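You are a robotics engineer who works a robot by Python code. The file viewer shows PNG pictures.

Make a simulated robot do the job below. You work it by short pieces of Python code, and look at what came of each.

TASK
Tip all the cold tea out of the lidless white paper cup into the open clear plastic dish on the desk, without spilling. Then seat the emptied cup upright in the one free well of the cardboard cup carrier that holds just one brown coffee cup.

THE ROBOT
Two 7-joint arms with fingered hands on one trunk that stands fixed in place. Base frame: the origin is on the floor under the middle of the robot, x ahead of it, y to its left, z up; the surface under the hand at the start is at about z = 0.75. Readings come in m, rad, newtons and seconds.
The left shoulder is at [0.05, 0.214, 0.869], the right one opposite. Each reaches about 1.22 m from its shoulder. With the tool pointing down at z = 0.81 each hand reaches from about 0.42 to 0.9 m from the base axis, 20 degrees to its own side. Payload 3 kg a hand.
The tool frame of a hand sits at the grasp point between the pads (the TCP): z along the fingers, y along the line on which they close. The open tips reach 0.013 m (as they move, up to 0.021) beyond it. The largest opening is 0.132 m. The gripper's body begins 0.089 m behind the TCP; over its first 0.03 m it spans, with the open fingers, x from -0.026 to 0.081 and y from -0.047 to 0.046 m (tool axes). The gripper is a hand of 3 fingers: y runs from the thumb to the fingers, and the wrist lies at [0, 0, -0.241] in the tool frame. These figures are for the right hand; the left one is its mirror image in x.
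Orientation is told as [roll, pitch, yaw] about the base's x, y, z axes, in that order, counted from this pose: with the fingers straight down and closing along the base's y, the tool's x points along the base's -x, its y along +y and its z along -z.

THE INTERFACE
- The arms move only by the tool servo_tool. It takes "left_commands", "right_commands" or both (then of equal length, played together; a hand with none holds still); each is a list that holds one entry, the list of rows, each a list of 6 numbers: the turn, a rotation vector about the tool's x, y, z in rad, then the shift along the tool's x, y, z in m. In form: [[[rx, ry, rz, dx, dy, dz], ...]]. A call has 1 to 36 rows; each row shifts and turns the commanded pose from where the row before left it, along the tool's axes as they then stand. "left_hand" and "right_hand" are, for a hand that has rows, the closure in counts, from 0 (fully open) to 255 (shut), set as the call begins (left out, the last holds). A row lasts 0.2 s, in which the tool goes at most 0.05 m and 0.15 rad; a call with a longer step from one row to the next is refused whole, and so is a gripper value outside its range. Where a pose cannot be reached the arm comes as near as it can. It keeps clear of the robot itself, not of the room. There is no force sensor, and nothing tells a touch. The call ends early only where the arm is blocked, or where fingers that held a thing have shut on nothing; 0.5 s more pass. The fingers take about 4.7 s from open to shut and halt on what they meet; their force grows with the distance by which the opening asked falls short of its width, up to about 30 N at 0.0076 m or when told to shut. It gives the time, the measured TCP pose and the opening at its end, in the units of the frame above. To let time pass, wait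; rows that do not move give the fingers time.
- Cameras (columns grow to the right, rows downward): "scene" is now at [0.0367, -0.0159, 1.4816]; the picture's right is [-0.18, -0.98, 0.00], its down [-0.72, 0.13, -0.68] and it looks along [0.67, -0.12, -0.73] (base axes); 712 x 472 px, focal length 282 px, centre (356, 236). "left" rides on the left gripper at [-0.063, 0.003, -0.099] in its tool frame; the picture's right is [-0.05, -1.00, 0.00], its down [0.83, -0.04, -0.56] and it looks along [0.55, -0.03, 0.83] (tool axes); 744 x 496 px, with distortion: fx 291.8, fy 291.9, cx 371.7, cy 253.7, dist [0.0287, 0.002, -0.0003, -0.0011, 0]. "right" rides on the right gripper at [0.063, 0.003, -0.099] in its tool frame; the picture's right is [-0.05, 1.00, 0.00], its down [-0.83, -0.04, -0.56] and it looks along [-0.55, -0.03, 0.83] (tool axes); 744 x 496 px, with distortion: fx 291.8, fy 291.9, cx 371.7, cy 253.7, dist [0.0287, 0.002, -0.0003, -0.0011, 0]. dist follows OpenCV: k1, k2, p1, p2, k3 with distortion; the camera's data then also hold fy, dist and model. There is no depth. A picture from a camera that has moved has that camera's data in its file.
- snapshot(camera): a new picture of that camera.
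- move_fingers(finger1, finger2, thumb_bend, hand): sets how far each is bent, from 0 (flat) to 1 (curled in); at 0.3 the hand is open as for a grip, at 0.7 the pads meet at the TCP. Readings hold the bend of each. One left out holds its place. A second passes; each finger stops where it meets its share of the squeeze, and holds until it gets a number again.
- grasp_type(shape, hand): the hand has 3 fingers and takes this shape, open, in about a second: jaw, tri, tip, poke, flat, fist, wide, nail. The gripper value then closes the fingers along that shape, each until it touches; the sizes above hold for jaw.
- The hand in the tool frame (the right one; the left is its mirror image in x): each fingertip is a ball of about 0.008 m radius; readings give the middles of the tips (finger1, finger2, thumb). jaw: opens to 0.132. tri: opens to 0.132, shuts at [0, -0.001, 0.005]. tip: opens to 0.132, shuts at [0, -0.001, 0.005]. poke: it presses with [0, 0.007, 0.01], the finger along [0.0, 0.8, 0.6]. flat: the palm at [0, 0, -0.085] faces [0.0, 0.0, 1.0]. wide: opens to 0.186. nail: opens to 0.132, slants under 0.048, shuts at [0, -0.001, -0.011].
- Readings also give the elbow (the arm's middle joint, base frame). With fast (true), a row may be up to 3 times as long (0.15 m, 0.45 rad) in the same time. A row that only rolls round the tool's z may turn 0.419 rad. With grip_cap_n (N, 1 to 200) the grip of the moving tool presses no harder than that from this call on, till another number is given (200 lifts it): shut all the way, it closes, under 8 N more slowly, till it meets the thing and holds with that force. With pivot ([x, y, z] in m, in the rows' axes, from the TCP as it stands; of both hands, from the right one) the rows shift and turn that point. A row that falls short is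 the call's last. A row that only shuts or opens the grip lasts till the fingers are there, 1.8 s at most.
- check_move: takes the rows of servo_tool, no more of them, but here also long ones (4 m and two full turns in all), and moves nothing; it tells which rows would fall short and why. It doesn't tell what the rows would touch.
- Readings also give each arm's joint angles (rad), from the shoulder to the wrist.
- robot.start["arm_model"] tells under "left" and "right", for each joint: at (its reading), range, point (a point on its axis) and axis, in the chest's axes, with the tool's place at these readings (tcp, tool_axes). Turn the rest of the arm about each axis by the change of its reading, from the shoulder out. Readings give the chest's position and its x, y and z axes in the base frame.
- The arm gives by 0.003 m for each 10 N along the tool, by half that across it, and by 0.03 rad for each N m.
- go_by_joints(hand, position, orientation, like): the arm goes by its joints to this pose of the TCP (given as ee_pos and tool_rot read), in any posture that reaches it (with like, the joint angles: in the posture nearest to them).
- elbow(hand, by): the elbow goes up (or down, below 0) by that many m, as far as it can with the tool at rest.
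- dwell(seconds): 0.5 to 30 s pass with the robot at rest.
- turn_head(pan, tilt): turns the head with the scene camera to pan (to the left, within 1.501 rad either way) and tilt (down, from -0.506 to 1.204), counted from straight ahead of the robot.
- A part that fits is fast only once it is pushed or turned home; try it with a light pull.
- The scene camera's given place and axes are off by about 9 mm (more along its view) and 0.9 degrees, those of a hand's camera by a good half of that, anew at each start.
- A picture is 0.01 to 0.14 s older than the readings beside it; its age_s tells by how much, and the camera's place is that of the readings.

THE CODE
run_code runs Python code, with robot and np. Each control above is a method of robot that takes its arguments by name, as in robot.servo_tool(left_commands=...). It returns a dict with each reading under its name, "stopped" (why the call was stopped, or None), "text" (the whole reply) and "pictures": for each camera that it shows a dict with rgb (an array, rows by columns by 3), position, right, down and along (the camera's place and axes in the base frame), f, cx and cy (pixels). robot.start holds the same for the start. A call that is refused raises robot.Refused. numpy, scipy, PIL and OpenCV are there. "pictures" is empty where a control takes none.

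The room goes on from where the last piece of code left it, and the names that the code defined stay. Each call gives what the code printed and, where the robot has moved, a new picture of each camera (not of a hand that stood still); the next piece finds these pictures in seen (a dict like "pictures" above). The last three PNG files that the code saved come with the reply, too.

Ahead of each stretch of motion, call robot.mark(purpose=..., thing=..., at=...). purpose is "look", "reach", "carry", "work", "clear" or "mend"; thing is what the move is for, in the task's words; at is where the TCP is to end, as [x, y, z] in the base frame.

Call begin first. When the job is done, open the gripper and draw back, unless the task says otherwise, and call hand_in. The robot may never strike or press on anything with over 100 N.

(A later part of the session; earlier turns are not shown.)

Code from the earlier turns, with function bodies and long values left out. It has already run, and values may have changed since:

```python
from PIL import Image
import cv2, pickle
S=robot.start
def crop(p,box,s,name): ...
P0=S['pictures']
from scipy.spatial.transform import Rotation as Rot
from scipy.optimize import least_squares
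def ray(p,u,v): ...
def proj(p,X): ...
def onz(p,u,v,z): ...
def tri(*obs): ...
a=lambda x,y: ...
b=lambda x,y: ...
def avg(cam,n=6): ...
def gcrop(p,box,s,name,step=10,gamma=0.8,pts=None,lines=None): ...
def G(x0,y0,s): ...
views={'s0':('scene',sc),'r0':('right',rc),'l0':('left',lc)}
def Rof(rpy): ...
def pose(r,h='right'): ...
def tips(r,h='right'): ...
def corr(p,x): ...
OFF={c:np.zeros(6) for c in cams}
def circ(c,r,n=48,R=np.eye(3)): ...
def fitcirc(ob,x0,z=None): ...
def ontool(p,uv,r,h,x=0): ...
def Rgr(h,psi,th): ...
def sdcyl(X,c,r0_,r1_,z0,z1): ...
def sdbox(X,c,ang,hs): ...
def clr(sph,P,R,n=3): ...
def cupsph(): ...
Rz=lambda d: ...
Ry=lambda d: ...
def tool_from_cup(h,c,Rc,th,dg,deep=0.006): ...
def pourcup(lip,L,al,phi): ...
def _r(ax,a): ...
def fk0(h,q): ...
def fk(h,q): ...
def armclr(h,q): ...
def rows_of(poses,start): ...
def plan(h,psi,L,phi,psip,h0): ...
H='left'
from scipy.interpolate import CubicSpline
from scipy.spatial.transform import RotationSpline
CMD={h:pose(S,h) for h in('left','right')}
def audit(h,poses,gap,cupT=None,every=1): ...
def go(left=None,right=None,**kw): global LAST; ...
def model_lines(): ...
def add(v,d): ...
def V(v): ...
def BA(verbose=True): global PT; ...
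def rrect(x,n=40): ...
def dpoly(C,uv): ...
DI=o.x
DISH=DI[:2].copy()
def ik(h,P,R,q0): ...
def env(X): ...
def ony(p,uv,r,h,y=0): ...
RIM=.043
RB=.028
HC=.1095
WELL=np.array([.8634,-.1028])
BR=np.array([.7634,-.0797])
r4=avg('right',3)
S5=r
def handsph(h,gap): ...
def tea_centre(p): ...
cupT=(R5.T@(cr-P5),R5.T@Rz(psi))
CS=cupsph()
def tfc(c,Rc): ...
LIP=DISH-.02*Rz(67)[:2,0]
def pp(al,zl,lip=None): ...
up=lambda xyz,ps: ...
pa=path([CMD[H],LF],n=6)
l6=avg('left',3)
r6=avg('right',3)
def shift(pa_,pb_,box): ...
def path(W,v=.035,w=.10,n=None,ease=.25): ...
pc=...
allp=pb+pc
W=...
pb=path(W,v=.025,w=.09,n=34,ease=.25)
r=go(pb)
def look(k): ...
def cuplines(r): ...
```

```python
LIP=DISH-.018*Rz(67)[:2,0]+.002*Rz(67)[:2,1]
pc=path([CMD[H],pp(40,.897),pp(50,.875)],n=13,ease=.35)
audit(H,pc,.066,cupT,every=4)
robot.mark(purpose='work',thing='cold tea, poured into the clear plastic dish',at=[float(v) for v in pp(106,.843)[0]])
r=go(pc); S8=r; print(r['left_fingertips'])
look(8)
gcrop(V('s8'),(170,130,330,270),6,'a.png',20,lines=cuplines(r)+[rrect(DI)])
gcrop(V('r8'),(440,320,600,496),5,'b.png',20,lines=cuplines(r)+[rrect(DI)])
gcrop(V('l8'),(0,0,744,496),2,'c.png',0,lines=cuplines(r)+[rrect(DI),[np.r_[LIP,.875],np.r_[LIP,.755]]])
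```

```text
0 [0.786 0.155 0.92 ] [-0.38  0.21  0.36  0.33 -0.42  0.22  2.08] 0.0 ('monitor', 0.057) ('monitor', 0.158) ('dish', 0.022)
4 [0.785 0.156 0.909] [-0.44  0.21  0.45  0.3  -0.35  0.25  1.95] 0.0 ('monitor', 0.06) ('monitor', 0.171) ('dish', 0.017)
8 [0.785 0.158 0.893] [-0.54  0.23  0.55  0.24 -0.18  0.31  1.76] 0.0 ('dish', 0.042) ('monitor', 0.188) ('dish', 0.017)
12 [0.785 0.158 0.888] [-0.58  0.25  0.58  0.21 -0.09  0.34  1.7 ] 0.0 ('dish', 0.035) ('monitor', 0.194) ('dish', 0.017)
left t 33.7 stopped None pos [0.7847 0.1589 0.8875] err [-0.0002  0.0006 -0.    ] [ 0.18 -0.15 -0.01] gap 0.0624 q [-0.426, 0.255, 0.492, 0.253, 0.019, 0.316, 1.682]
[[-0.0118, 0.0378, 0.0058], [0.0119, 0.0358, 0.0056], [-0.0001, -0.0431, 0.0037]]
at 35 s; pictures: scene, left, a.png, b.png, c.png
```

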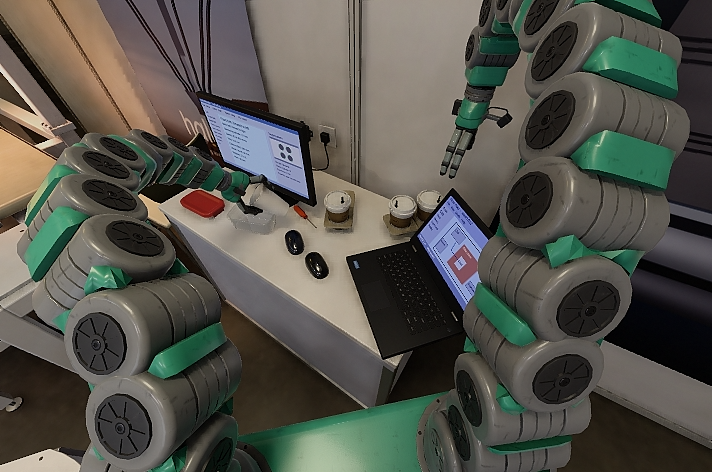

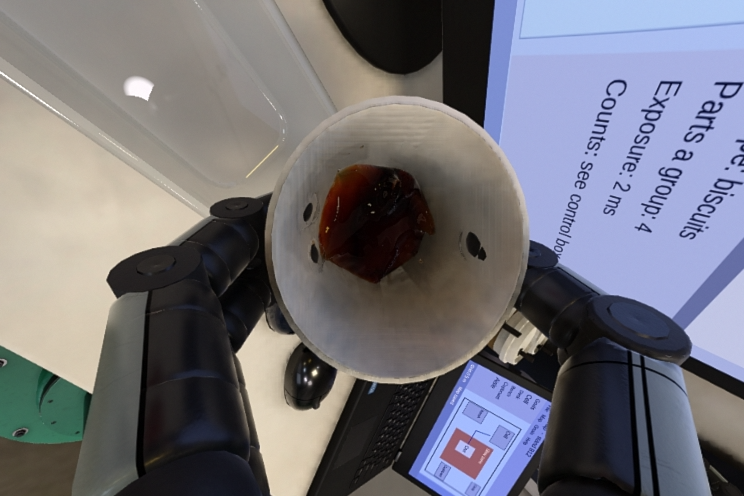

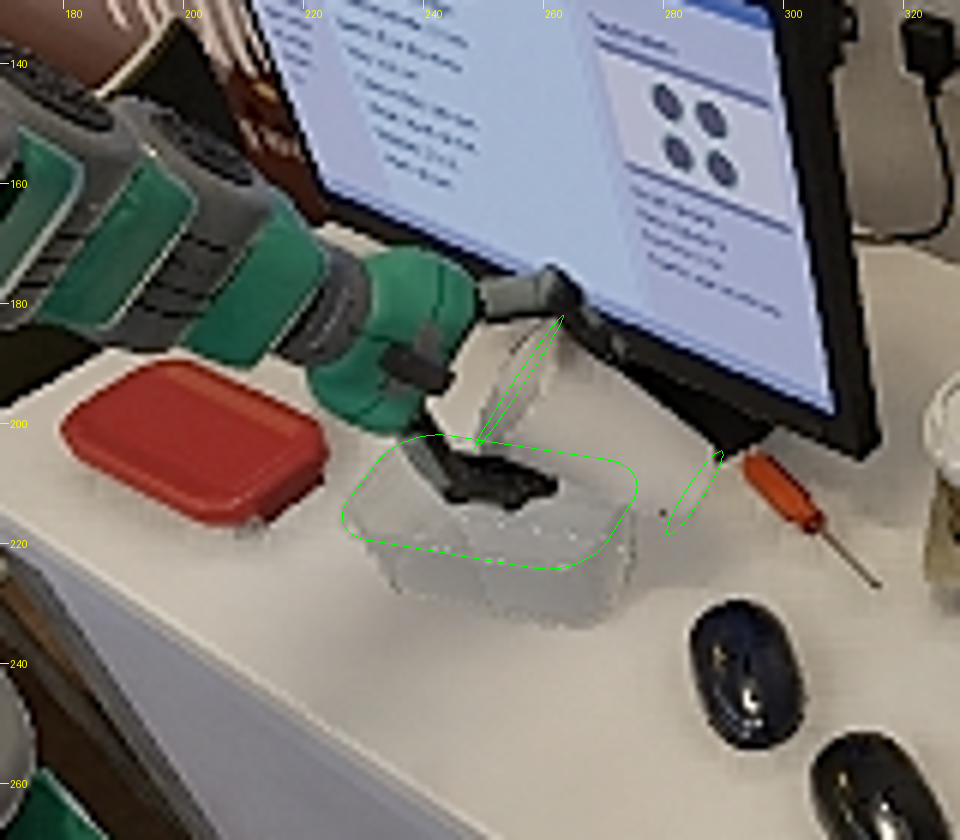

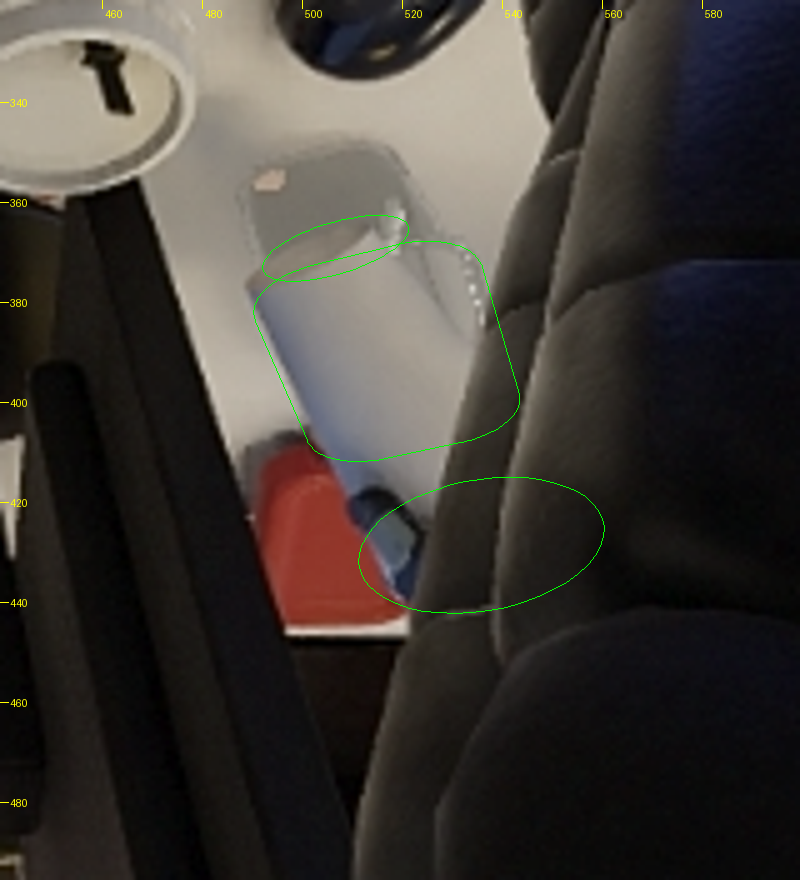

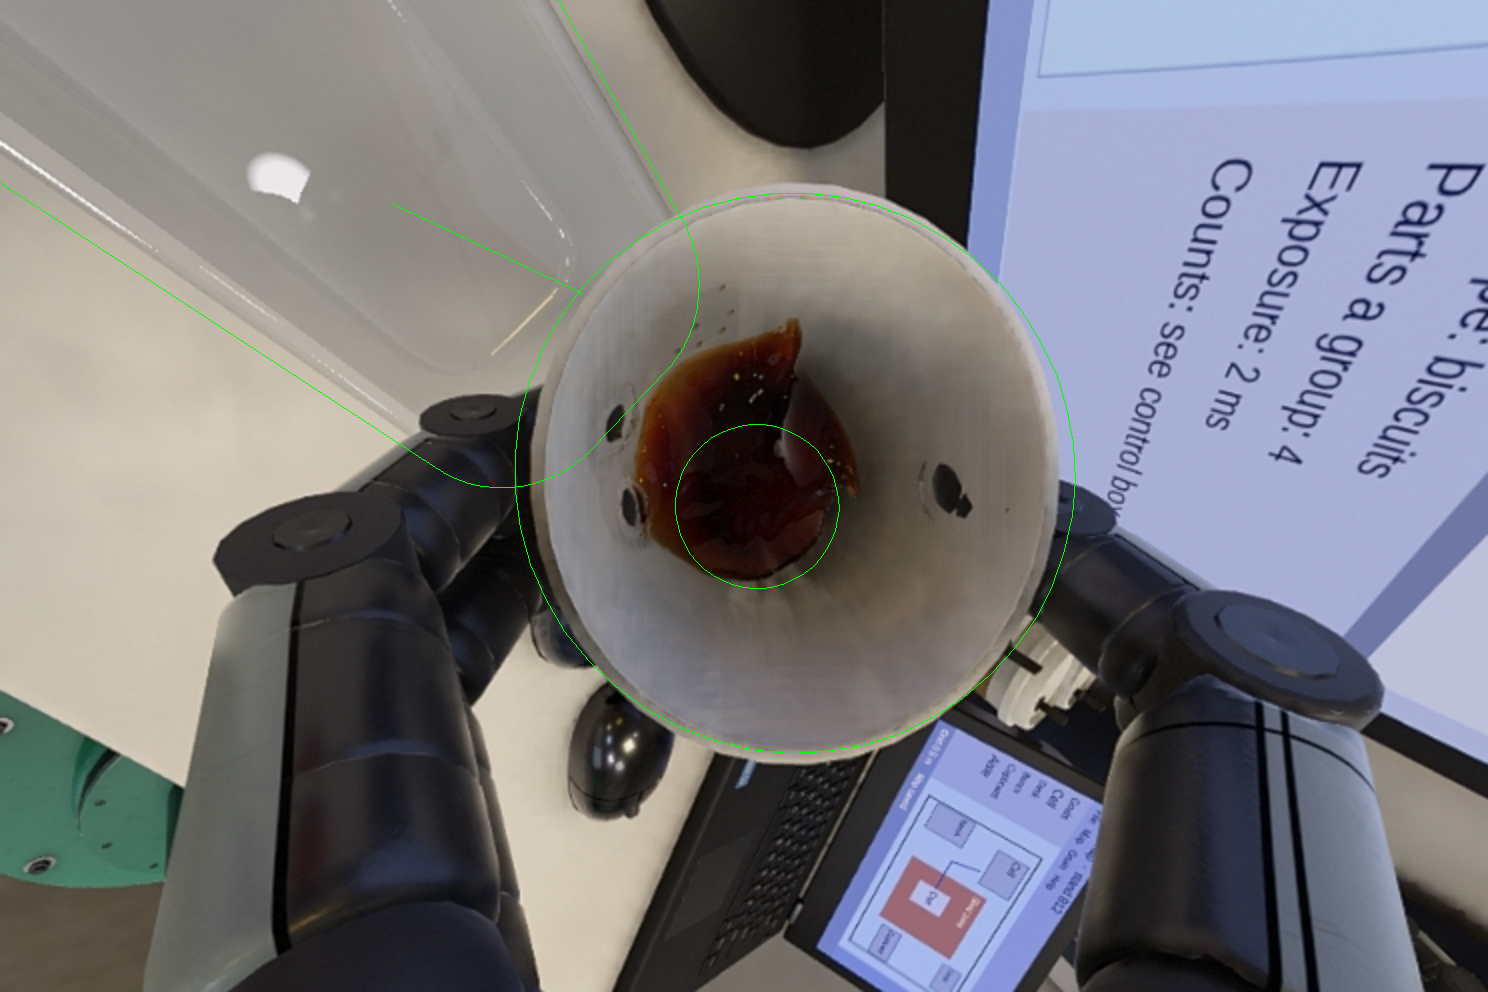

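```python
ims=[]
for i in range(3):
    look(9); ims.append(np.hstack([cv2.resize(views['s9'][1]['rgb'][170:250,220:320],None,fx=6,fy=6,interpolation=cv2.INTER_CUBIC),cv2.resize(views['l9'][1]['rgb'][80:400,240:560],(480,480))]))
    print(views['l9'][1]['position'],views['l9'][1]['along'])
print(views['l8'][1]['position'],views['l8'][1]['along'],S8['pictures']['left']['position'],S8['pictures']['left']['along'])
Image.fromarray(np.vstack(ims)).save('a.png')
gcrop(V('r9'),(440,320,600,496),5,'b.png',20)
```

```text
[0.8019 0.2458 0.965 ] [-0.1728 -0.7417 -0.648 ]
[0.8018 0.2458 0.965 ] [-0.1727 -0.7418 -0.648 ]
[0.8018 0.2458 0.9649] [-0.1729 -0.7418 -0.648 ]
Traceback (most recent call last):
  File "code33", line 6, in <module>
    print(views['l8'][1]['position'],views['l8'][1]['along'],S8['pictures']['left']['position'],S8['pictures']['left']['along'])
                                                             ~~~~~~~~~~~~~~^^^^^^^^
KeyError: 'left'
at 40 s; pictures: none, as the robot has not moved
```

```python
print(views['l8'][1]['position'],views['l8'][1]['along'])
Image.fromarray(np.vstack(ims)).save('a.png')
gcrop(V('r9'),(440,320,600,496),5,'b.png',20)
```

```text
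[0.8016 0.2458 0.9652] [-0.1719 -0.7419 -0.6481]
at 40 s; pictures: a.png, b.png
```

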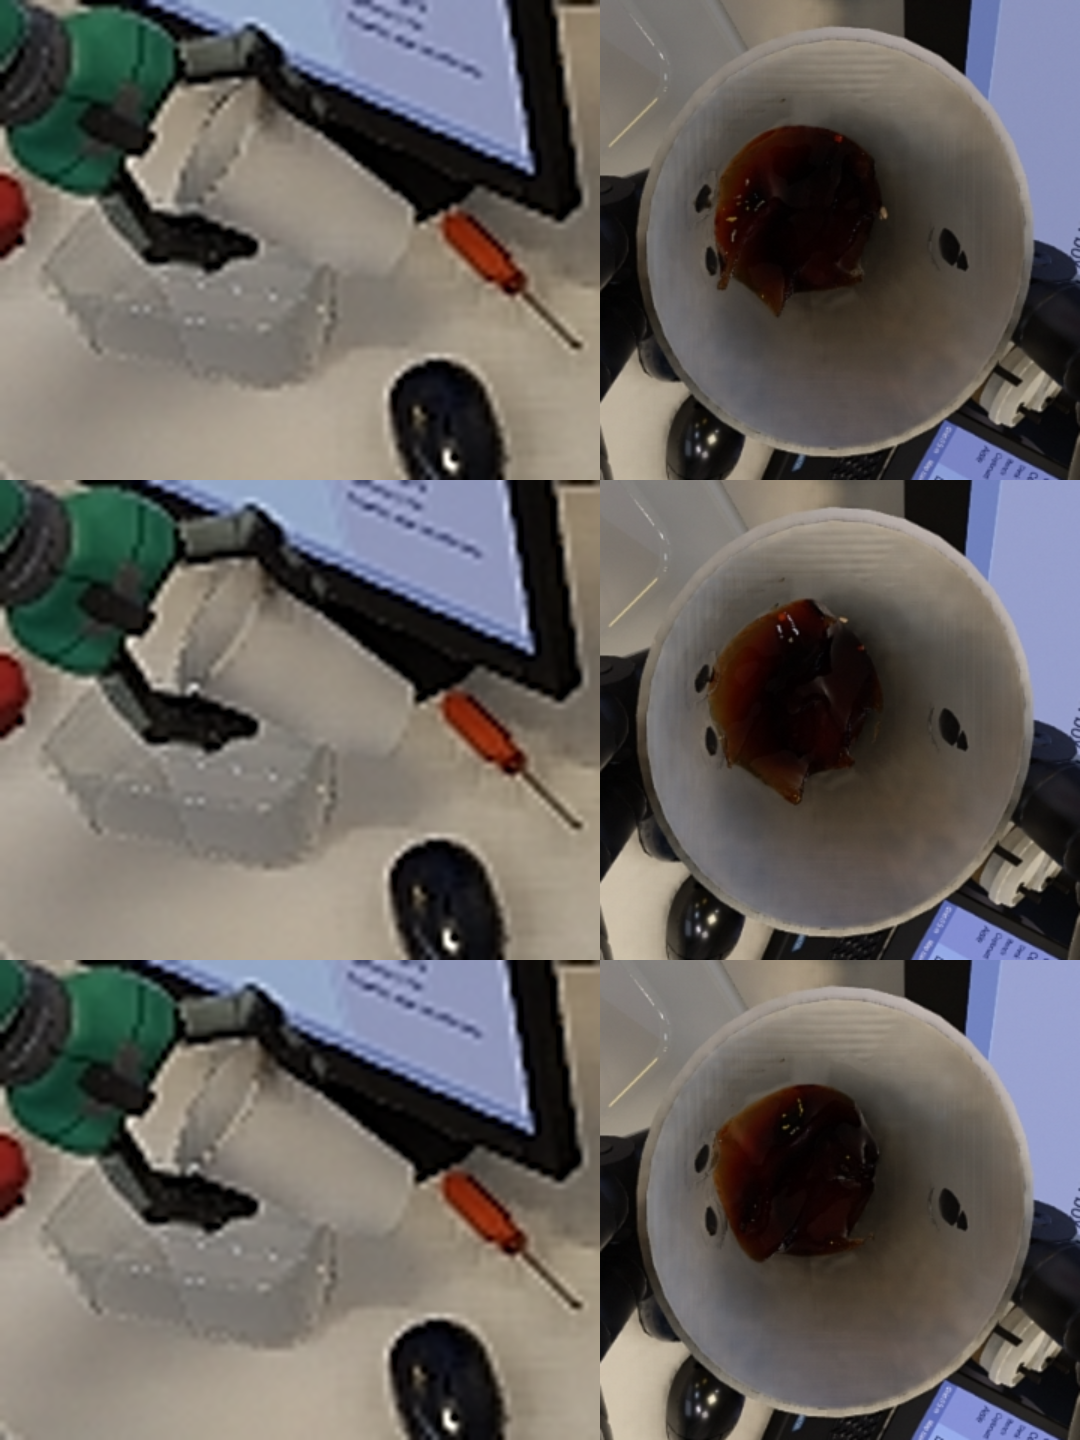

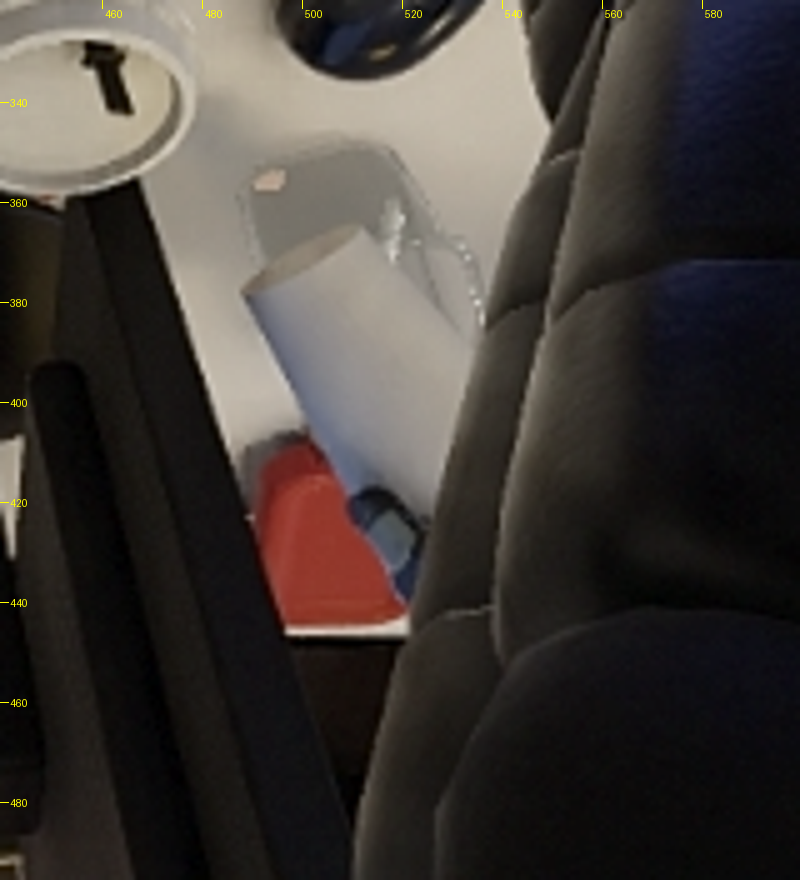

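```python
cupT0=cupT; PIV=np.array([0,-.0026,.005])
lt=dict(views['l9'][1]); lt.update(position=np.array([-.063,.003,-.099]))
Pm,Rm=pose(S5,H); lv=V('l5'); lt=dict(lv); lt.update(position=Rm.T@(lv['position']-Pm),right=Rm.T@lv['right'],down=Rm.T@lv['down'],along=Rm.T@lv['along']); print(lt['position'],lt['along'])
def cupT_of(de,sl=0,sa=0):
    Rr=Ry(de); Rc=Rr@cupT0[1]; return PIV+Rr@(cupT0[0]-PIV)+sl*Rc[:,2]+sa*Rc[:,0],Rc
def rimrows(T):
    C=proj(lt,circ(T[0],RIM+.0006,180,T[1])); return C[:,1].min(),C[:,1].max()
P8,R8=pose(S8,H)
for de in(0,-2,-4,-6,-8,-10):
    T=cupT_of(de); print(de,np.round(rimrows(T),1),proj(V('r9'),P8+R8@(T[0]-HC*T[1][:,2])).round(1))
cupT=cupT_of(-8)
c=P8+R8@cupT[0]; Rc=R8@cupT[1]; u=Rc[:,2]; al=np.degrees(np.arccos(u[2])); Lc=np.degrees(np.arctan2(u[1],u[0])); M=(Rz(Lc)@Ry(al)).T@Rc
print('tilt',al,'L',Lc,'phi',-np.degrees(np.arctan2(M[1,0],M[0,0])),'lip',c+Rz(Lc)@Ry(al)@[RIM,0,0],LIP)
L=79;phi=57
pc=path([CMD[H],pp(60,.857),pp(75,.847),pp(90,.845),pp(104,.846)],n=36,ease=.12)
audit(H,pc[2::3],.066,cupT,every=1)
```

```text
[-0.0603  0.0079 -0.1016] [ 0.5594 -0.0295  0.8283]
0 [ 89.7 375.4] [[506.3 369. ]]
-2 [ 90.7 377.2] [[505.1 369. ]]
-4 [ 92.  378.7] [[503.9 369.1]]
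-6 [ 93.6 379.9] [[502.7 369.2]]
-8 [ 95.4 380.8] [[501.6 369.4]]
-10 [ 97.6 381.4] [[500.5 369.6]]
tilt 45.42733383278349 L 81.15925873524623 phi 60.22289519199785 lip [0.7923 0.2068 0.8789] [0.8007 0.2039]
0 [0.786 0.158 0.886] [-0.44  0.26  0.51  0.24  0.05  0.33  1.66] 0.0 ('dish', 0.034) ('monitor', 0.196) ('dish', 0.014)
1 [0.789 0.159 0.882] [-0.47  0.29  0.53  0.21  0.16  0.38  1.62] 0.0 ('dish', 0.027) ('dish', 0.197) ('dish', 0.013)
2 [0.791 0.159 0.878] [-0.48  0.32  0.54  0.18  0.29  0.43  1.59] 0.0 ('dish', 0.021) ('dish', 0.183) ('dish', 0.014)
3 [0.793 0.161 0.877] [-0.47  0.35  0.55  0.15  0.42  0.47  1.58] 0.0 ('dish', 0.018) ('dish', 0.168) ('dish', 0.016)
4 [0.793 0.164 0.877] [-0.45  0.37  0.55  0.14  0.55  0.5   1.57] 0.0 ('dish', 0.016) ('dish', 0.154) ('dish', 0.019)
5 [0.793 0.167 0.878] [-0.42  0.4   0.54  0.13  0.67  0.54  1.57] 0.0 ('dish', 0.016) ('dish', 0.142) ('dish', 0.023)
6 [0.794 0.17  0.881] [-0.37  0.42  0.53  0.13  0.79  0.56  1.58] 0.0 ('dish', 0.017) ('dish', 0.131) ('dish', 0.029)
7 [0.794 0.173 0.883] [-0.32  0.44  0.51  0.12  0.91  0.59  1.6 ] 0.0 ('dish', 0.019) ('dish', 0.121) ('dish', 0.03)
8 [0.795 0.177 0.886] [-0.27  0.46  0.49  0.12  1.02  0.61  1.62] 0.0 ('dish', 0.02) ('red', 0.108) ('dish', 0.03)
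9 [0.796 0.181 0.889] [-0.22  0.48  0.46  0.12  1.13  0.63  1.64] 0.0 ('dish', 0.018) ('red', 0.091) ('dish', 0.03)
10 [0.797 0.185 0.891] [-0.17  0.5   0.43  0.13  1.23  0.64  1.67] 0.0 ('dish', 0.017) ('red', 0.076) ('dish', 0.031)
11 [0.797 0.186 0.892] [-0.15  0.5   0.43  0.13  1.26  0.65  1.67] 0.0 ('dish', 0.016) ('red', 0.071) ('dish', 0.031)
at 40 s; pictures: none, as the robot has not moved
```

```python
cupT=cupT_of(-11.5,0,-.0008); L=83; phi=60
LIP=DISH-.016*Rz(67)[:2,0]-.003*Rz(67)[:2,1]
pc=path([CMD[H],pp(60,.856),pp(75,.846),pp(90,.845),pp(104,.848)],n=36,ease=.12)
audit(H,pc[2::3],.066,cupT,every=2)
print([clr(CS,P+R@cupT[0],R@cupT[1],3) for P,R in pc[12::8]])
t=robot.check_move(left_commands=[rows_of(pc,CMD['left'])])['text']; print(t)
if t.startswith('every row'):
    robot.mark(purpose='work',thing='cold tea, poured into the clear plastic dish',at=[float(v) for v in pc[-1][0]])
    r=go(pc,grip_cap_n=10); S10=r; print(r['left_fingertips'])
    look(10)
    gcrop(V('s10'),(170,130,330,270),6,'a.png',20,lines=cuplines(r))
    gcrop(V('r10'),(440,320,600,496),5,'b.png',20,lines=cuplines(r))
    gcrop(V('l10'),(0,0,744,496),2,'c.png',0)
```

```text
0 [0.787 0.158 0.886] [-0.44  0.26  0.51  0.24  0.06  0.33  1.66] 0.0 ('dish', 0.033) ('monitor', 0.195) ('dish', 0.011)
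2 [0.799 0.159 0.878] [-0.49  0.33  0.54  0.17  0.34  0.43  1.57] 0.0 ('dish', 0.02) ('dish', 0.177) ('dish', 0.011)
4 [0.803 0.163 0.875] [-0.44  0.39  0.54  0.13  0.61  0.51  1.54] 0.0 ('dish', 0.014) ('dish', 0.146) ('dish', 0.017)
6 [0.802 0.169 0.879] [-0.36  0.43  0.52  0.13  0.86  0.56  1.54] 0.0 ('dish', 0.015) ('dish', 0.122) ('dish', 0.027)
8 [0.803 0.176 0.885] [-0.26  0.47  0.48  0.13  1.09  0.61  1.57] 0.0 ('dish', 0.016) ('red', 0.097) ('dish', 0.03)
10 [0.804 0.185 0.892] [-0.17  0.5   0.43  0.13  1.3   0.64  1.61] 0.0 ('dish', 0.014) ('red', 0.066) ('dish', 0.033)
11 [0.805 0.186 0.893] [-0.15  0.51  0.42  0.13  1.33  0.65  1.61] 0.0 ('dish', 0.014) ('red', 0.062) ('dish', 0.033)
[[('dish', 0.014), ('monitor', 0.027), ('hump', 0.045)], [('dish', 0.027), ('monitor', 0.03), ('hump', 0.046)], [('dish', 0.031), ('monitor', 0.036), ('hump', 0.051)]]
every row is in reach
left fingertips at the last pose, as now bent (base frame): [[0.796, 0.179, 0.856], [0.777, 0.174, 0.869], [0.828, 0.189, 0.929]]
left t 50.4 stopped None pos [0.8044 0.1863 0.8934] err [-0.0002  0.0004  0.    ] [0.35 0.06 0.16] gap 0.0588 q [0.005, 0.482, 0.323, 0.173, 1.297, 0.616, 1.532]
[[-0.0123, 0.0365, 0.0056], [0.0119, 0.036, 0.006], [-0.0001, -0.0412, 0.0046]]
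at 50 s; pictures: scene, left, a.png, b.png, c.png
```

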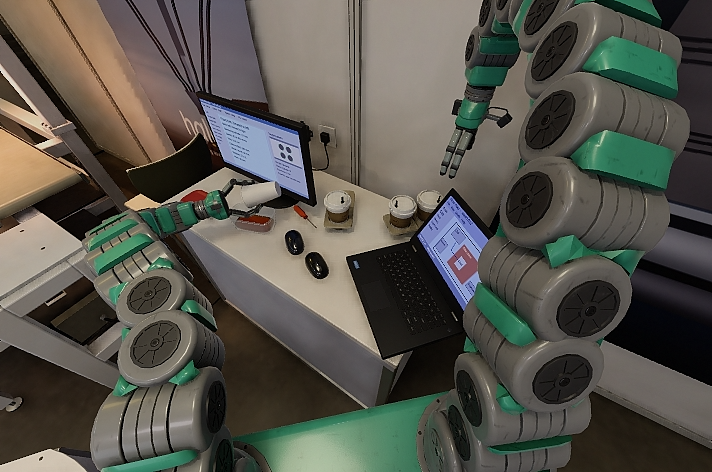

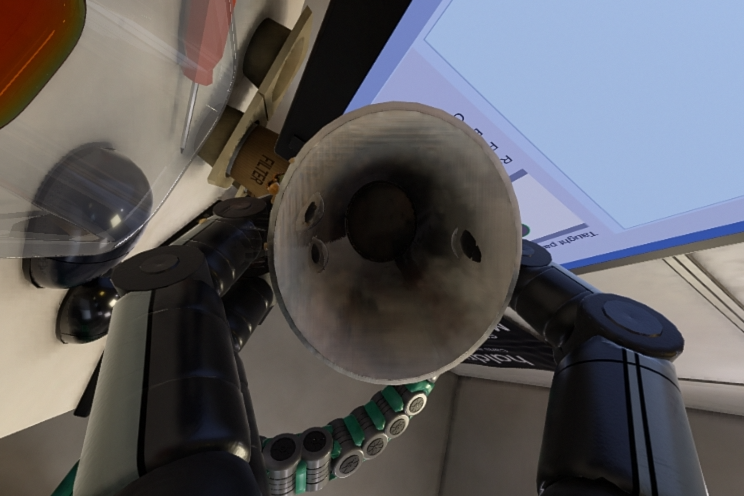

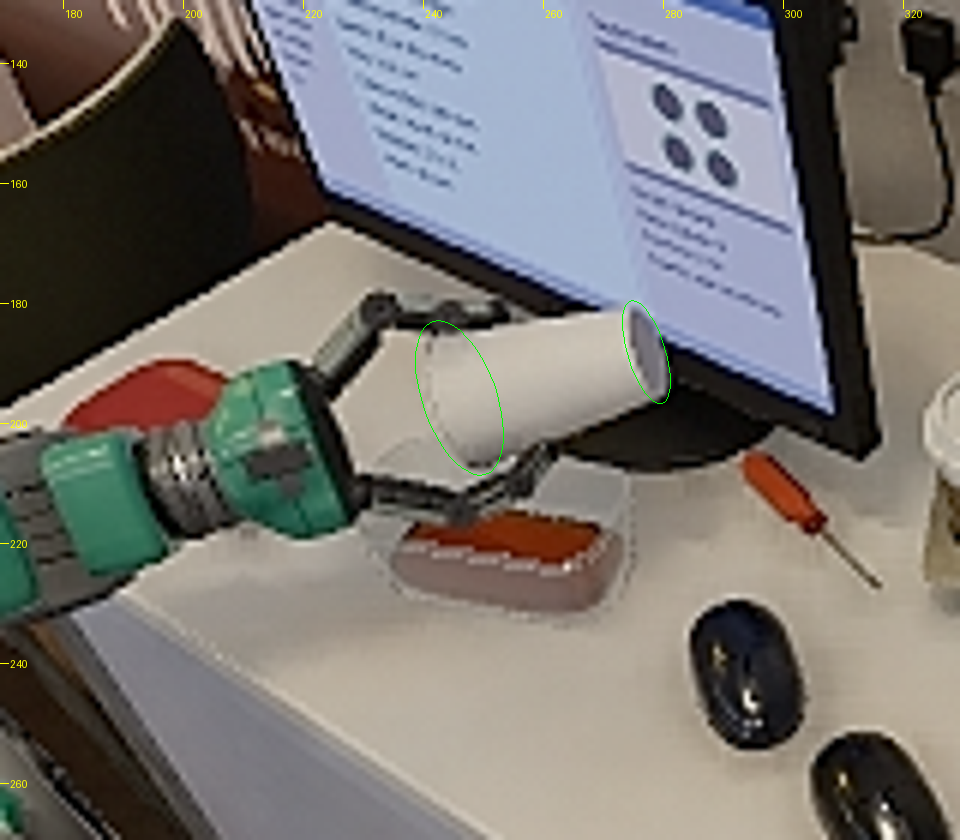

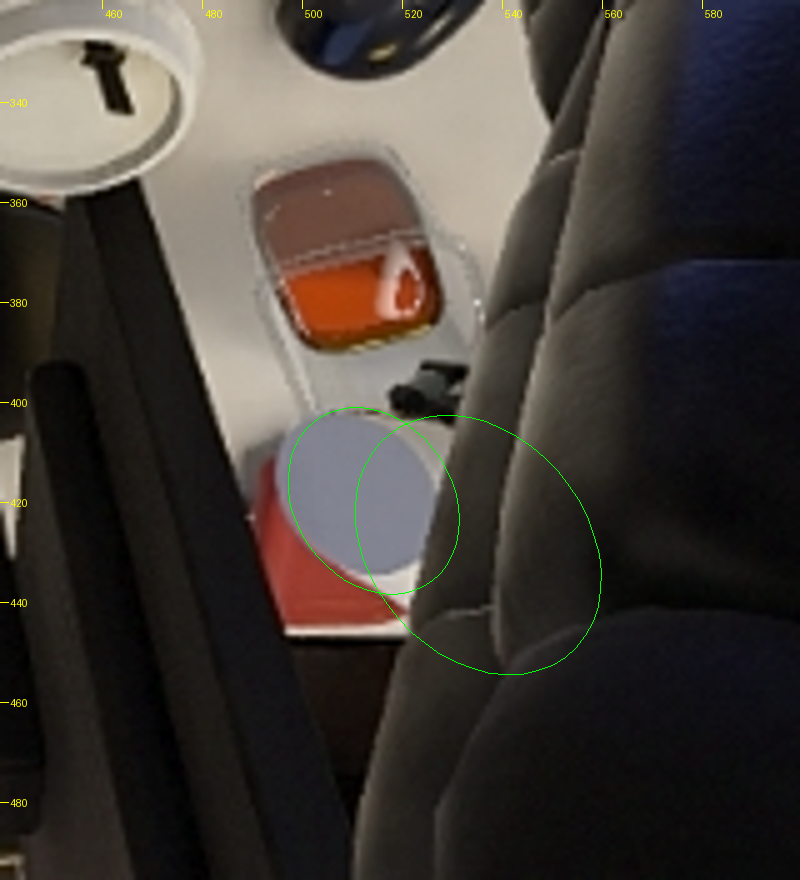

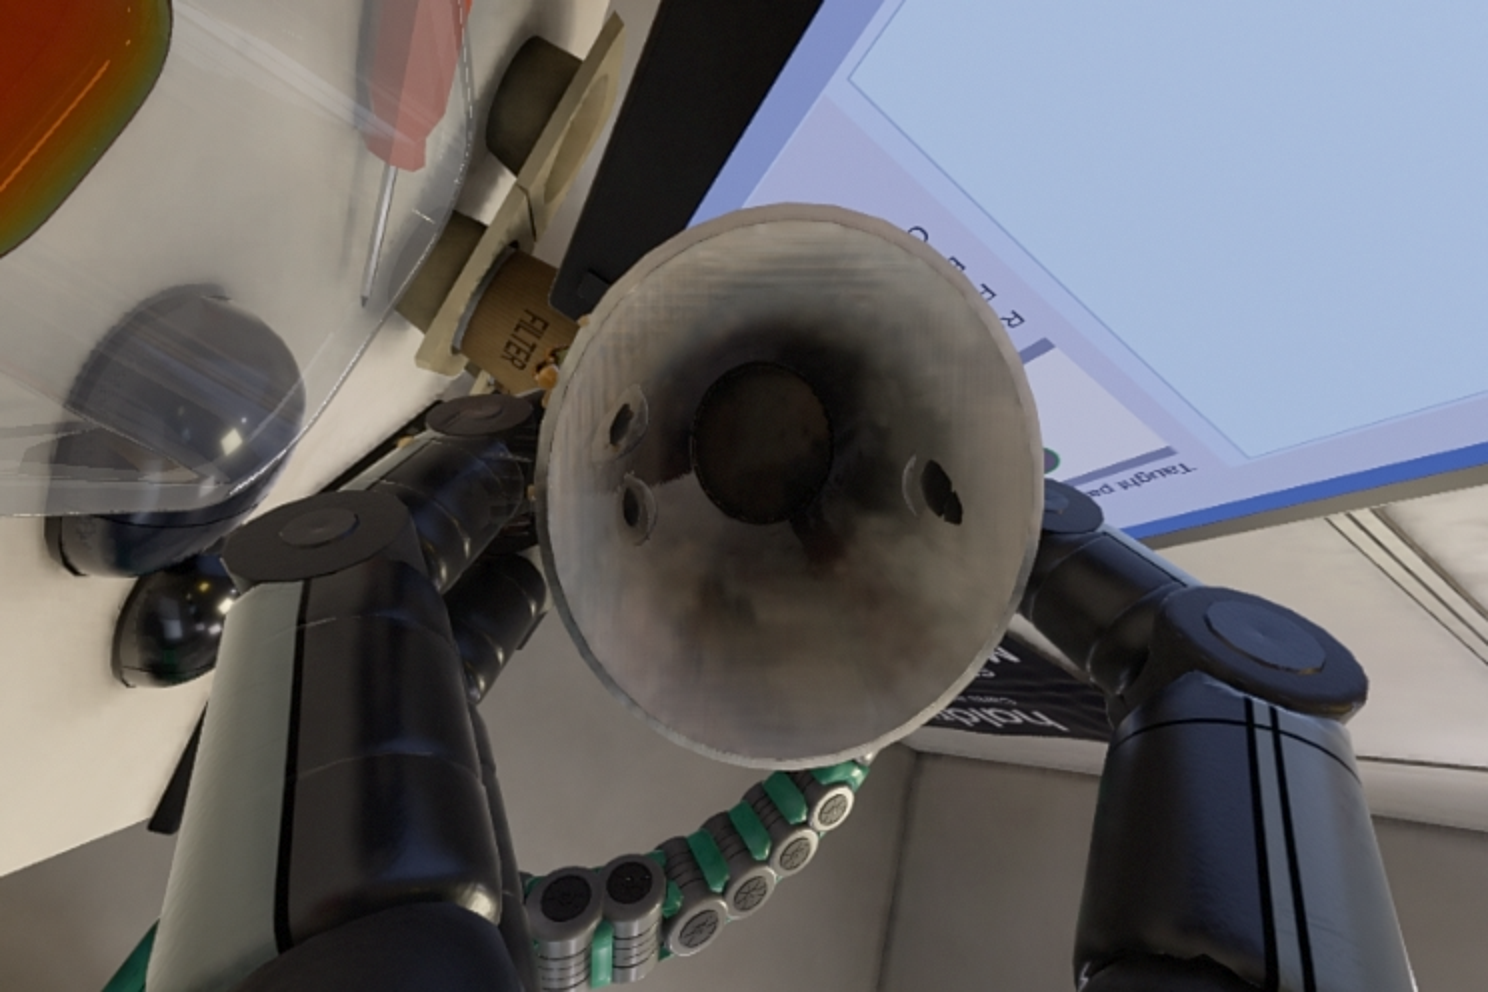

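```python
r=go([CMD[H]]*7,left_hand=255,grip_cap_n=5); S11=r; print(r['left_fingertips'])
for c in('left','right','scene'): views[c[0]+'11']=(c,avg(c,3))
gcrop(V('s11'),(190,160,330,270),8,'a.png',20,lines=cuplines(r))
gcrop(V('l11'),(200,80,560,400),4,'c.png',20,gamma=.5,lines=cuplines(r))
```

```text
left t 51.9 stopped None pos [0.8044 0.1862 0.8933] err [-0.0002  0.0003 -0.0001] [0.35 0.06 0.27] gap 0.0608 q [0.005, 0.482, 0.323, 0.173, 1.295, 0.616, 1.532]
[[-0.012, 0.037, 0.0051], [0.0119, 0.036, 0.006], [0.0, -0.0423, 0.0042]]
at 52 s; pictures: scene, a.png, c.png
```

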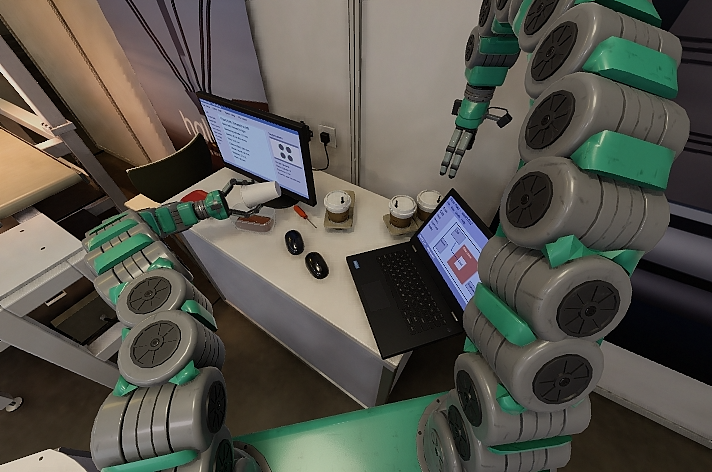

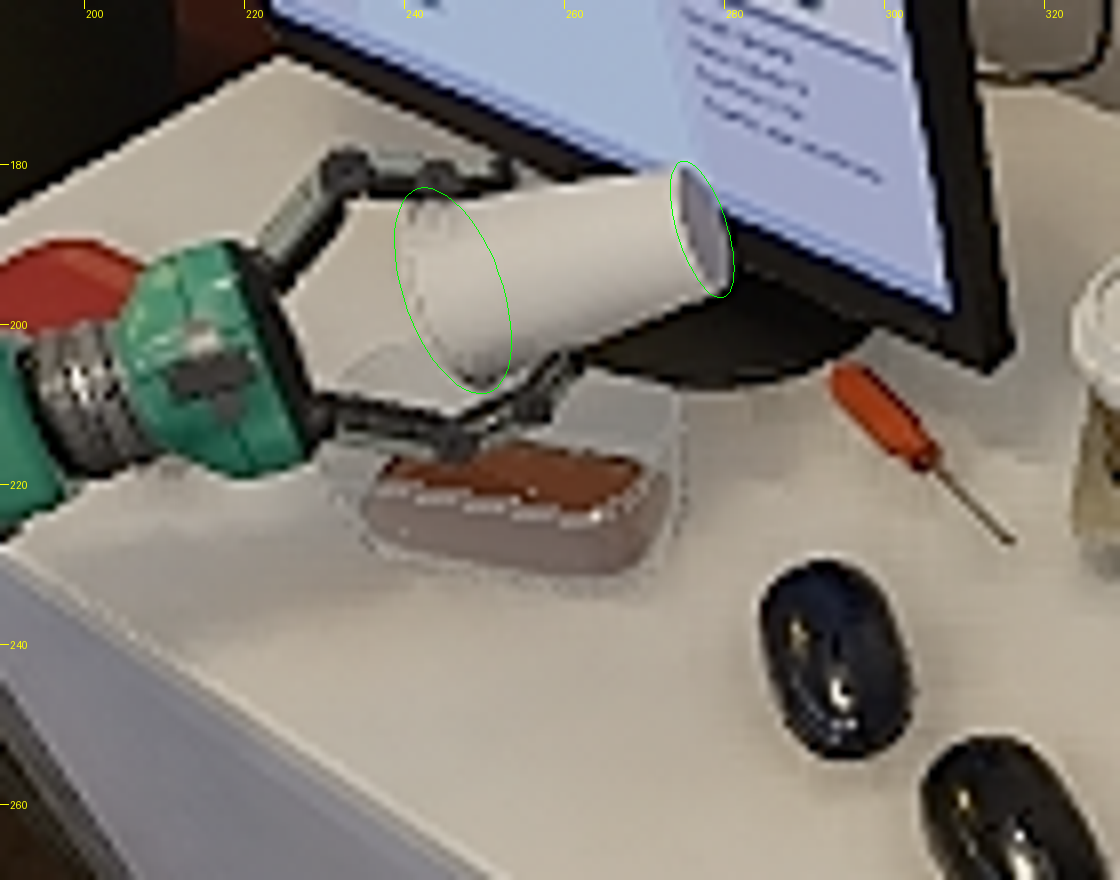

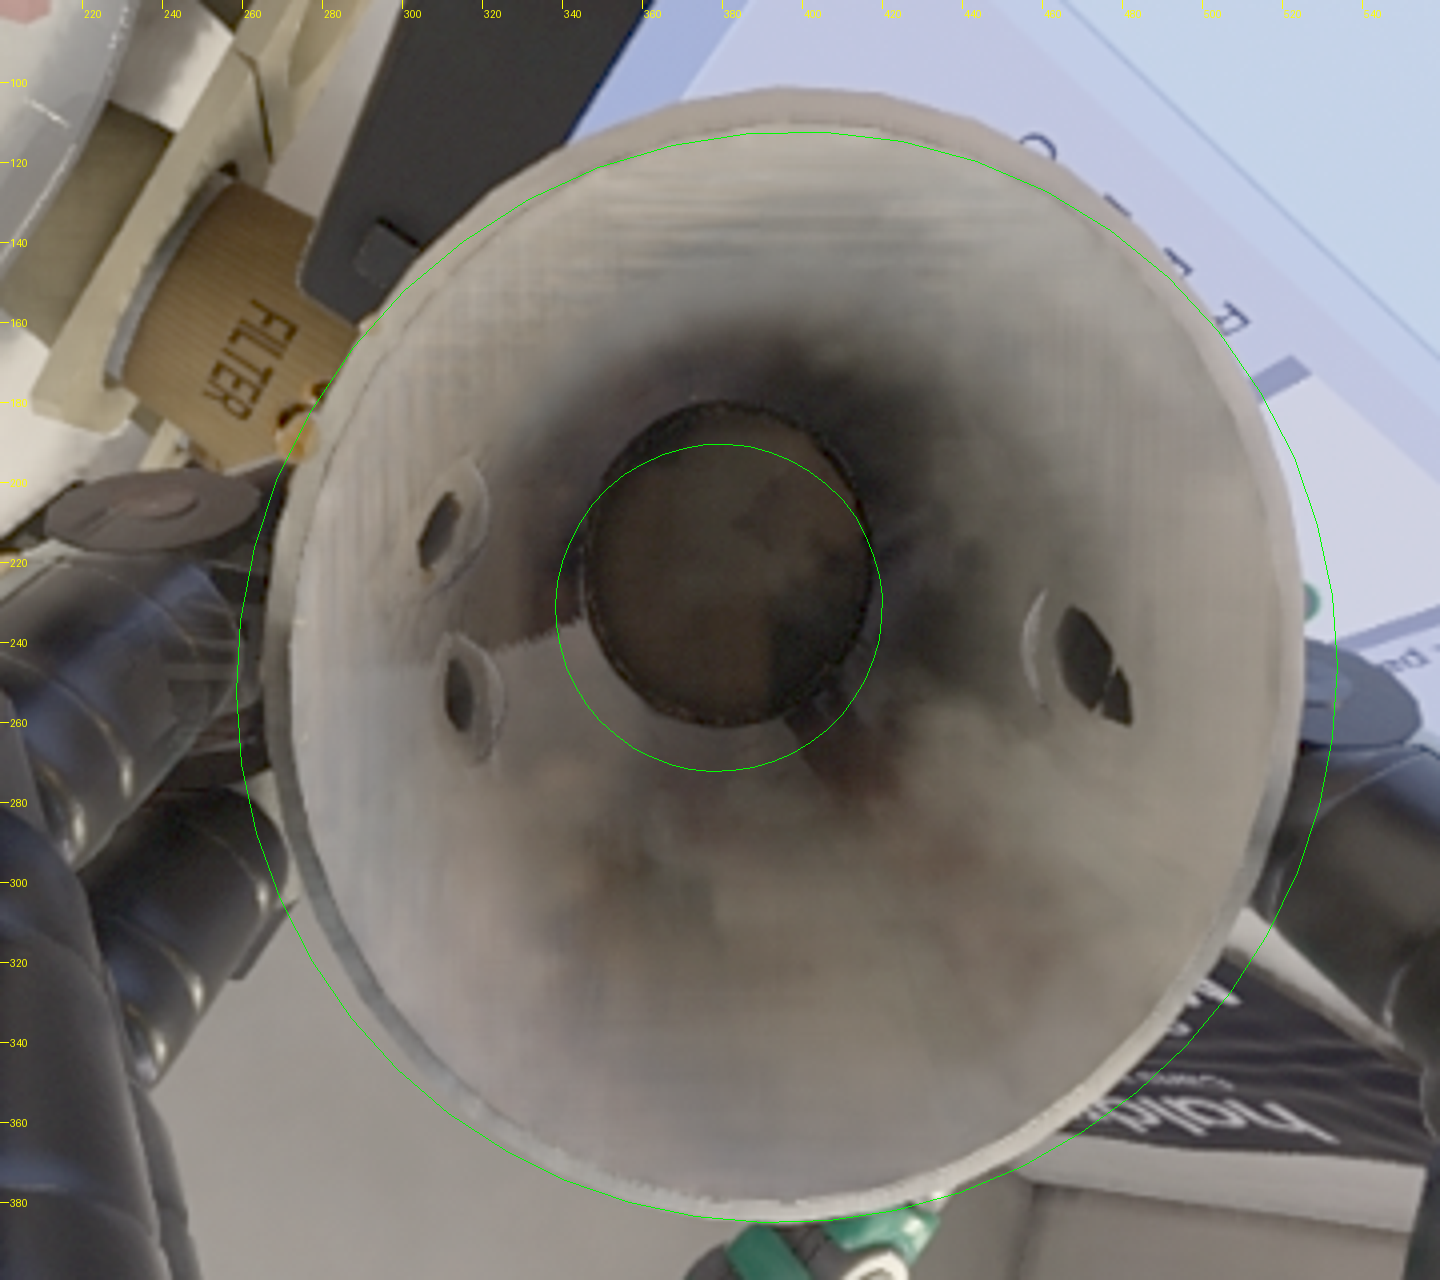

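```python
Pm,Rm=pose(S,H); lv=corr(P0['left'],OFF['left']); lt=dict(lv); lt.update(position=Rm.T@(lv['position']-Pm),right=Rm.T@lv['right'],down=Rm.T@lv['down'],along=Rm.T@lv['along']); print(lt['position'],lt['along'])
c11=G(200,80,4)
rim11=[c11(*q) for q in [(790,87),(680,101),(490,192),(410,275),(283,500),(263,660),(285,820),(350,975),(470,1120),(620,1200),(780,1224),(960,1185),(1100,1095),(1240,910),(1292,760),(1304,610),(1275,450),(1165,245),(975,120)]]
bot11=[c11(*q) for q in [(720,399),(630,440),(583,560),(625,680),(725,728),(830,680),(875,565),(830,445)]]
def fitcup(rim,bot):
    def T(x): return np.array(x[:3]),Rot.from_rotvec(cupT0[1]@[x[3],x[4],0]).as_matrix()@cupT0[1]
    def res(x):
        c,Rc=T(x); Sy=Rc@_r(2,x[7])@np.diag([1,x[5],1])
        A=proj(lt,circ(c,.0438,180,Sy)); B=proj(lt,circ(c-.104*Rc[:,2],x[6],180,Sy))
        return [dpoly(A,np.array(uv)) for uv in rim]+[dpoly(B,np.array(uv)) for uv in bot]
    o=least_squares(res,np.r_[cupT[0],0,-.2,.92,.027,0],x_scale=[.01]*3+[.1,.1,.1,.01,.3]); print(o.x,np.degrees(o.x[3:5]),np.std(o.fun)); return T(o.x)
cupT=fitcup(rim11,bot11); print(cupT_of(-12.5)[0],cupT)
P11,R11=pose(S11,H); bc=P11+R11@(cupT[0]-HC*cupT[1][:,2]); print(proj(V('r11'),bc),proj(V('s11'),bc),G(440,320,5)(362,495),G(190,160,8)(703,230))
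hs=handsph(H,.066); ho=handsph(H,.105)
WELL2=WELL+[-.0017,-.0005]; BR=BR+[-.0017,0]
for ps in(-12,-6,0,6,12,18):
    P,R=tfc(np.r_[WELL2,.752+HC],Rz(ps)); q,e,_=ik(H,P,R,np.array([-.39,.35,-.02,.25,-.22,.17,1.95])); print(ps,P,q.round(2),round(e,4),clr(hs,P,R,2),clr(ho,P,R,1),armclr(H,q))
```

```text
[-0.0597  0.0087 -0.1016] [ 0.5585 -0.0282  0.8291]
[-0.0092 -0.0011 -0.0286 -0.0152 -0.2707  0.8959  0.0267  0.0045] [ -0.8691 -15.5119] 0.5100637938174716
[-0.0103 -0.0026 -0.0264] (array([-0.0092, -0.0011, -0.0286]), array([[-0.93  ,  0.0041, -0.3674],
       [-0.0001,  0.9999,  0.0114],
       [ 0.3675,  0.0107, -0.93  ]]))
[[510.1658 418.2665]] [[277.4959 188.0278]] (511.9, 418.5) (277.375, 188.25)
-12 [ 0.8639 -0.1023  0.8315] [-0.38  0.42 -0.01  0.11 -0.09  0.36  1.79] 0.0 [('monitor', 0.021), ('brown', 0.027)] [('monitor', 0.021)] ('monitor', 0.024)
-6 [ 0.8638 -0.1021  0.8315] [-0.4   0.42 -0.01  0.1  -0.13  0.37  1.92] 0.0 [('brown', 0.023), ('carrier', 0.028)] [('brown', 0.023)] ('monitor', 0.033)
0 [ 0.8636 -0.1018  0.8315] [-0.42  0.43 -0.    0.09 -0.18  0.39  2.05] 0.0 [('brown', 0.018), ('carrier', 0.028)] [('brown', 0.018)] ('monitor', 0.042)
6 [ 0.8635 -0.1017  0.8315] [-0.45  0.44  0.    0.07 -0.22  0.41  2.16] 0.0 [('brown', 0.013), ('carrier', 0.028)] [('brown', 0.013)] ('monitor', 0.05)
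12 [ 0.8633 -0.1015  0.8315] [-0.47  0.45  0.01  0.05 -0.25  0.43  2.27] 0.0 [('brown', 0.007), ('carrier', 0.028)] [('brown', 0.007)] ('monitor', 0.058)
18 [ 0.8631 -0.1013  0.8315] [-0.5   0.47  0.02  0.02 -0.28  0.46  2.36] 0.0 [('brown', 0.002), ('carrier', 0.028)] [('brown', 0.002)] ('monitor', 0.066)
at 52 s; pictures: none, as the robot has not moved
```

```python
psp=-4
cp=lambda xy,zb,ps:tfc(np.r_[xy,zb+HC],Rz(ps))
c=CMD[H][0]+CMD[H][1]@cupT[0]; Rc=CMD[H][1]@cupT[1]; u=Rc[:,2]; al=np.degrees(np.arccos(u[2])); Lc=np.degrees(np.arctan2(u[1],u[0])); M=(Rz(Lc)@Ry(al)).T@Rc; ph=-np.degrees(np.arctan2(M[1,0],M[0,0])); print(al,Lc,ph)
pq=lambda lip,zl,L_,al_:tfc(*pourcup(np.r_[lip,zl],L_,al_,ph))
W=[CMD[H],pq(LIP-[.004,0],.868,82,70),pq(LIP-[.015,.008],.925,74,35),cp([.715,.085],.888,3),cp([.705,-.03],.925,0),cp([.785,-.10],.928,-3),cp(WELL2-[.008,0.002],.895,psp),cp(WELL2,.85,psp),cp(WELL2,.805,psp)]
pd=path(W,v=.036,w=.13,n=36,ease=.14)
rr=np.array(rows_of(pd,CMD[H])); print(np.linalg.norm(rr[:,:3],axis=1).max(),np.linalg.norm(rr[:,3:],axis=1).max())
audit(H,pd,.066,cupT,every=2)
print(robot.check_move(left_commands=[rows_of(pd,CMD['left'])])['text'])
```

```text
102.72341992758653 87.01285286763475 59.02905183446491
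0.12733477880364405 0.0320070934414969
0 [0.805 0.186 0.893] [0.01 0.48 0.32 0.17 1.3  0.62 1.54] 0.0 ('dish', 0.014) ('red', 0.062) ('dish', 0.032)
2 [0.804 0.182 0.893] [0.   0.47 0.32 0.17 1.23 0.6  1.53] 0.0 ('dish', 0.017) ('red', 0.074) ('dish', 0.033)
4 [0.801 0.174 0.893] [0.02 0.43 0.29 0.19 1.07 0.56 1.5 ] 0.0 ('dish', 0.026) ('red', 0.108) ('monitor', 0.033)
6 [0.798 0.165 0.894] [0.05 0.39 0.24 0.2  0.91 0.51 1.5 ] 0.0 ('dish', 0.031) ('dish', 0.141) ('monitor', 0.032)
8 [0.796 0.159 0.899] [0.09 0.36 0.17 0.22 0.79 0.47 1.53] 0.0 ('dish', 0.039) ('dish', 0.176) ('monitor', 0.033)
10 [0.792 0.154 0.908] [0.12 0.33 0.09 0.23 0.69 0.43 1.57] 0.0 ('dish', 0.052) ('monitor', 0.182) ('dish', 0.037)
12 [0.784 0.149 0.919] [0.14 0.3  0.01 0.25 0.6  0.4  1.6 ] 0.0 ('monitor', 0.058) ('monitor', 0.161) ('dish', 0.036)
14 [0.769 0.143 0.93 ] [ 0.16  0.26 -0.08  0.28  0.53  0.36  1.61] 0.0 ('monitor', 0.064) ('monitor', 0.146) ('dish', 0.037)
16 [0.749 0.131 0.943] [ 0.15  0.22 -0.17  0.31  0.49  0.32  1.62] 0.0 ('monitor', 0.071) ('monitor', 0.137) ('dish', 0.048)
18 [0.727 0.106 0.959] [ 0.11  0.18 -0.26  0.34  0.48  0.29  1.65] 0.0 ('monitor', 0.071) ('monitor', 0.13) ('monitor', 0.069)
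20 [0.708 0.062 0.977] [ 0.06  0.16 -0.32  0.34  0.5   0.29  1.71] 0.0 ('monitor', 0.059) ('monitor', 0.137) ('monitor', 0.053)
22 [0.701 0.004 0.996] [ 0.04  0.16 -0.35  0.31  0.52  0.33  1.8 ] 0.0 ('monitor', 0.047) ('monitor', 0.147) ('monitor', 0.045)
24 [ 0.719 -0.051  1.009] [ 0.07  0.19 -0.37  0.24  0.47  0.38  1.93] 0.0 ('monitor', 0.049) ('monitor', 0.147) ('brown', 0.034)
26 [ 0.764 -0.09   1.01 ] [ 0.11  0.28 -0.37  0.12  0.29  0.45  2.06] 0.0 ('monitor', 0.038) ('monitor', 0.131) ('brown', 0.033)
28 [ 0.825 -0.104  0.998] [-0.    0.4  -0.28 -0.01  0.01  0.54  2.07] 0.0 ('monitor', 0.028) ('monitor', 0.099) ('brown', 0.037)
30 [ 0.862 -0.103  0.958] [-0.15  0.46 -0.18 -0.07 -0.11  0.56  1.99] 0.0 ('monitor', 0.036) ('monitor', 0.058) ('brown', 0.027)
32 [ 0.864 -0.102  0.905] [-0.1   0.44 -0.21  0.   -0.07  0.48  2.03] 0.0 ('monitor', 0.033) ('monitor', 0.037) ('brown', 0.022)
34 [ 0.864 -0.102  0.885] [-0.09  0.44 -0.22  0.02 -0.07  0.46  2.04] 0.0 ('monitor', 0.033) ('monitor', 0.036) ('brown', 0.019)
35 [ 0.864 -0.102  0.884] [-0.09  0.44 -0.22  0.02 -0.07  0.46  2.04] 0.0 ('monitor', 0.033) ('monitor', 0.036) ('carrier', 0.018)
every row is in reach
left fingertips at the last pose, as now bent (base frame): [[0.88, -0.065, 0.885], [0.858, -0.065, 0.875], [0.863, -0.143, 0.88]]
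at 52 s; pictures: scene
```

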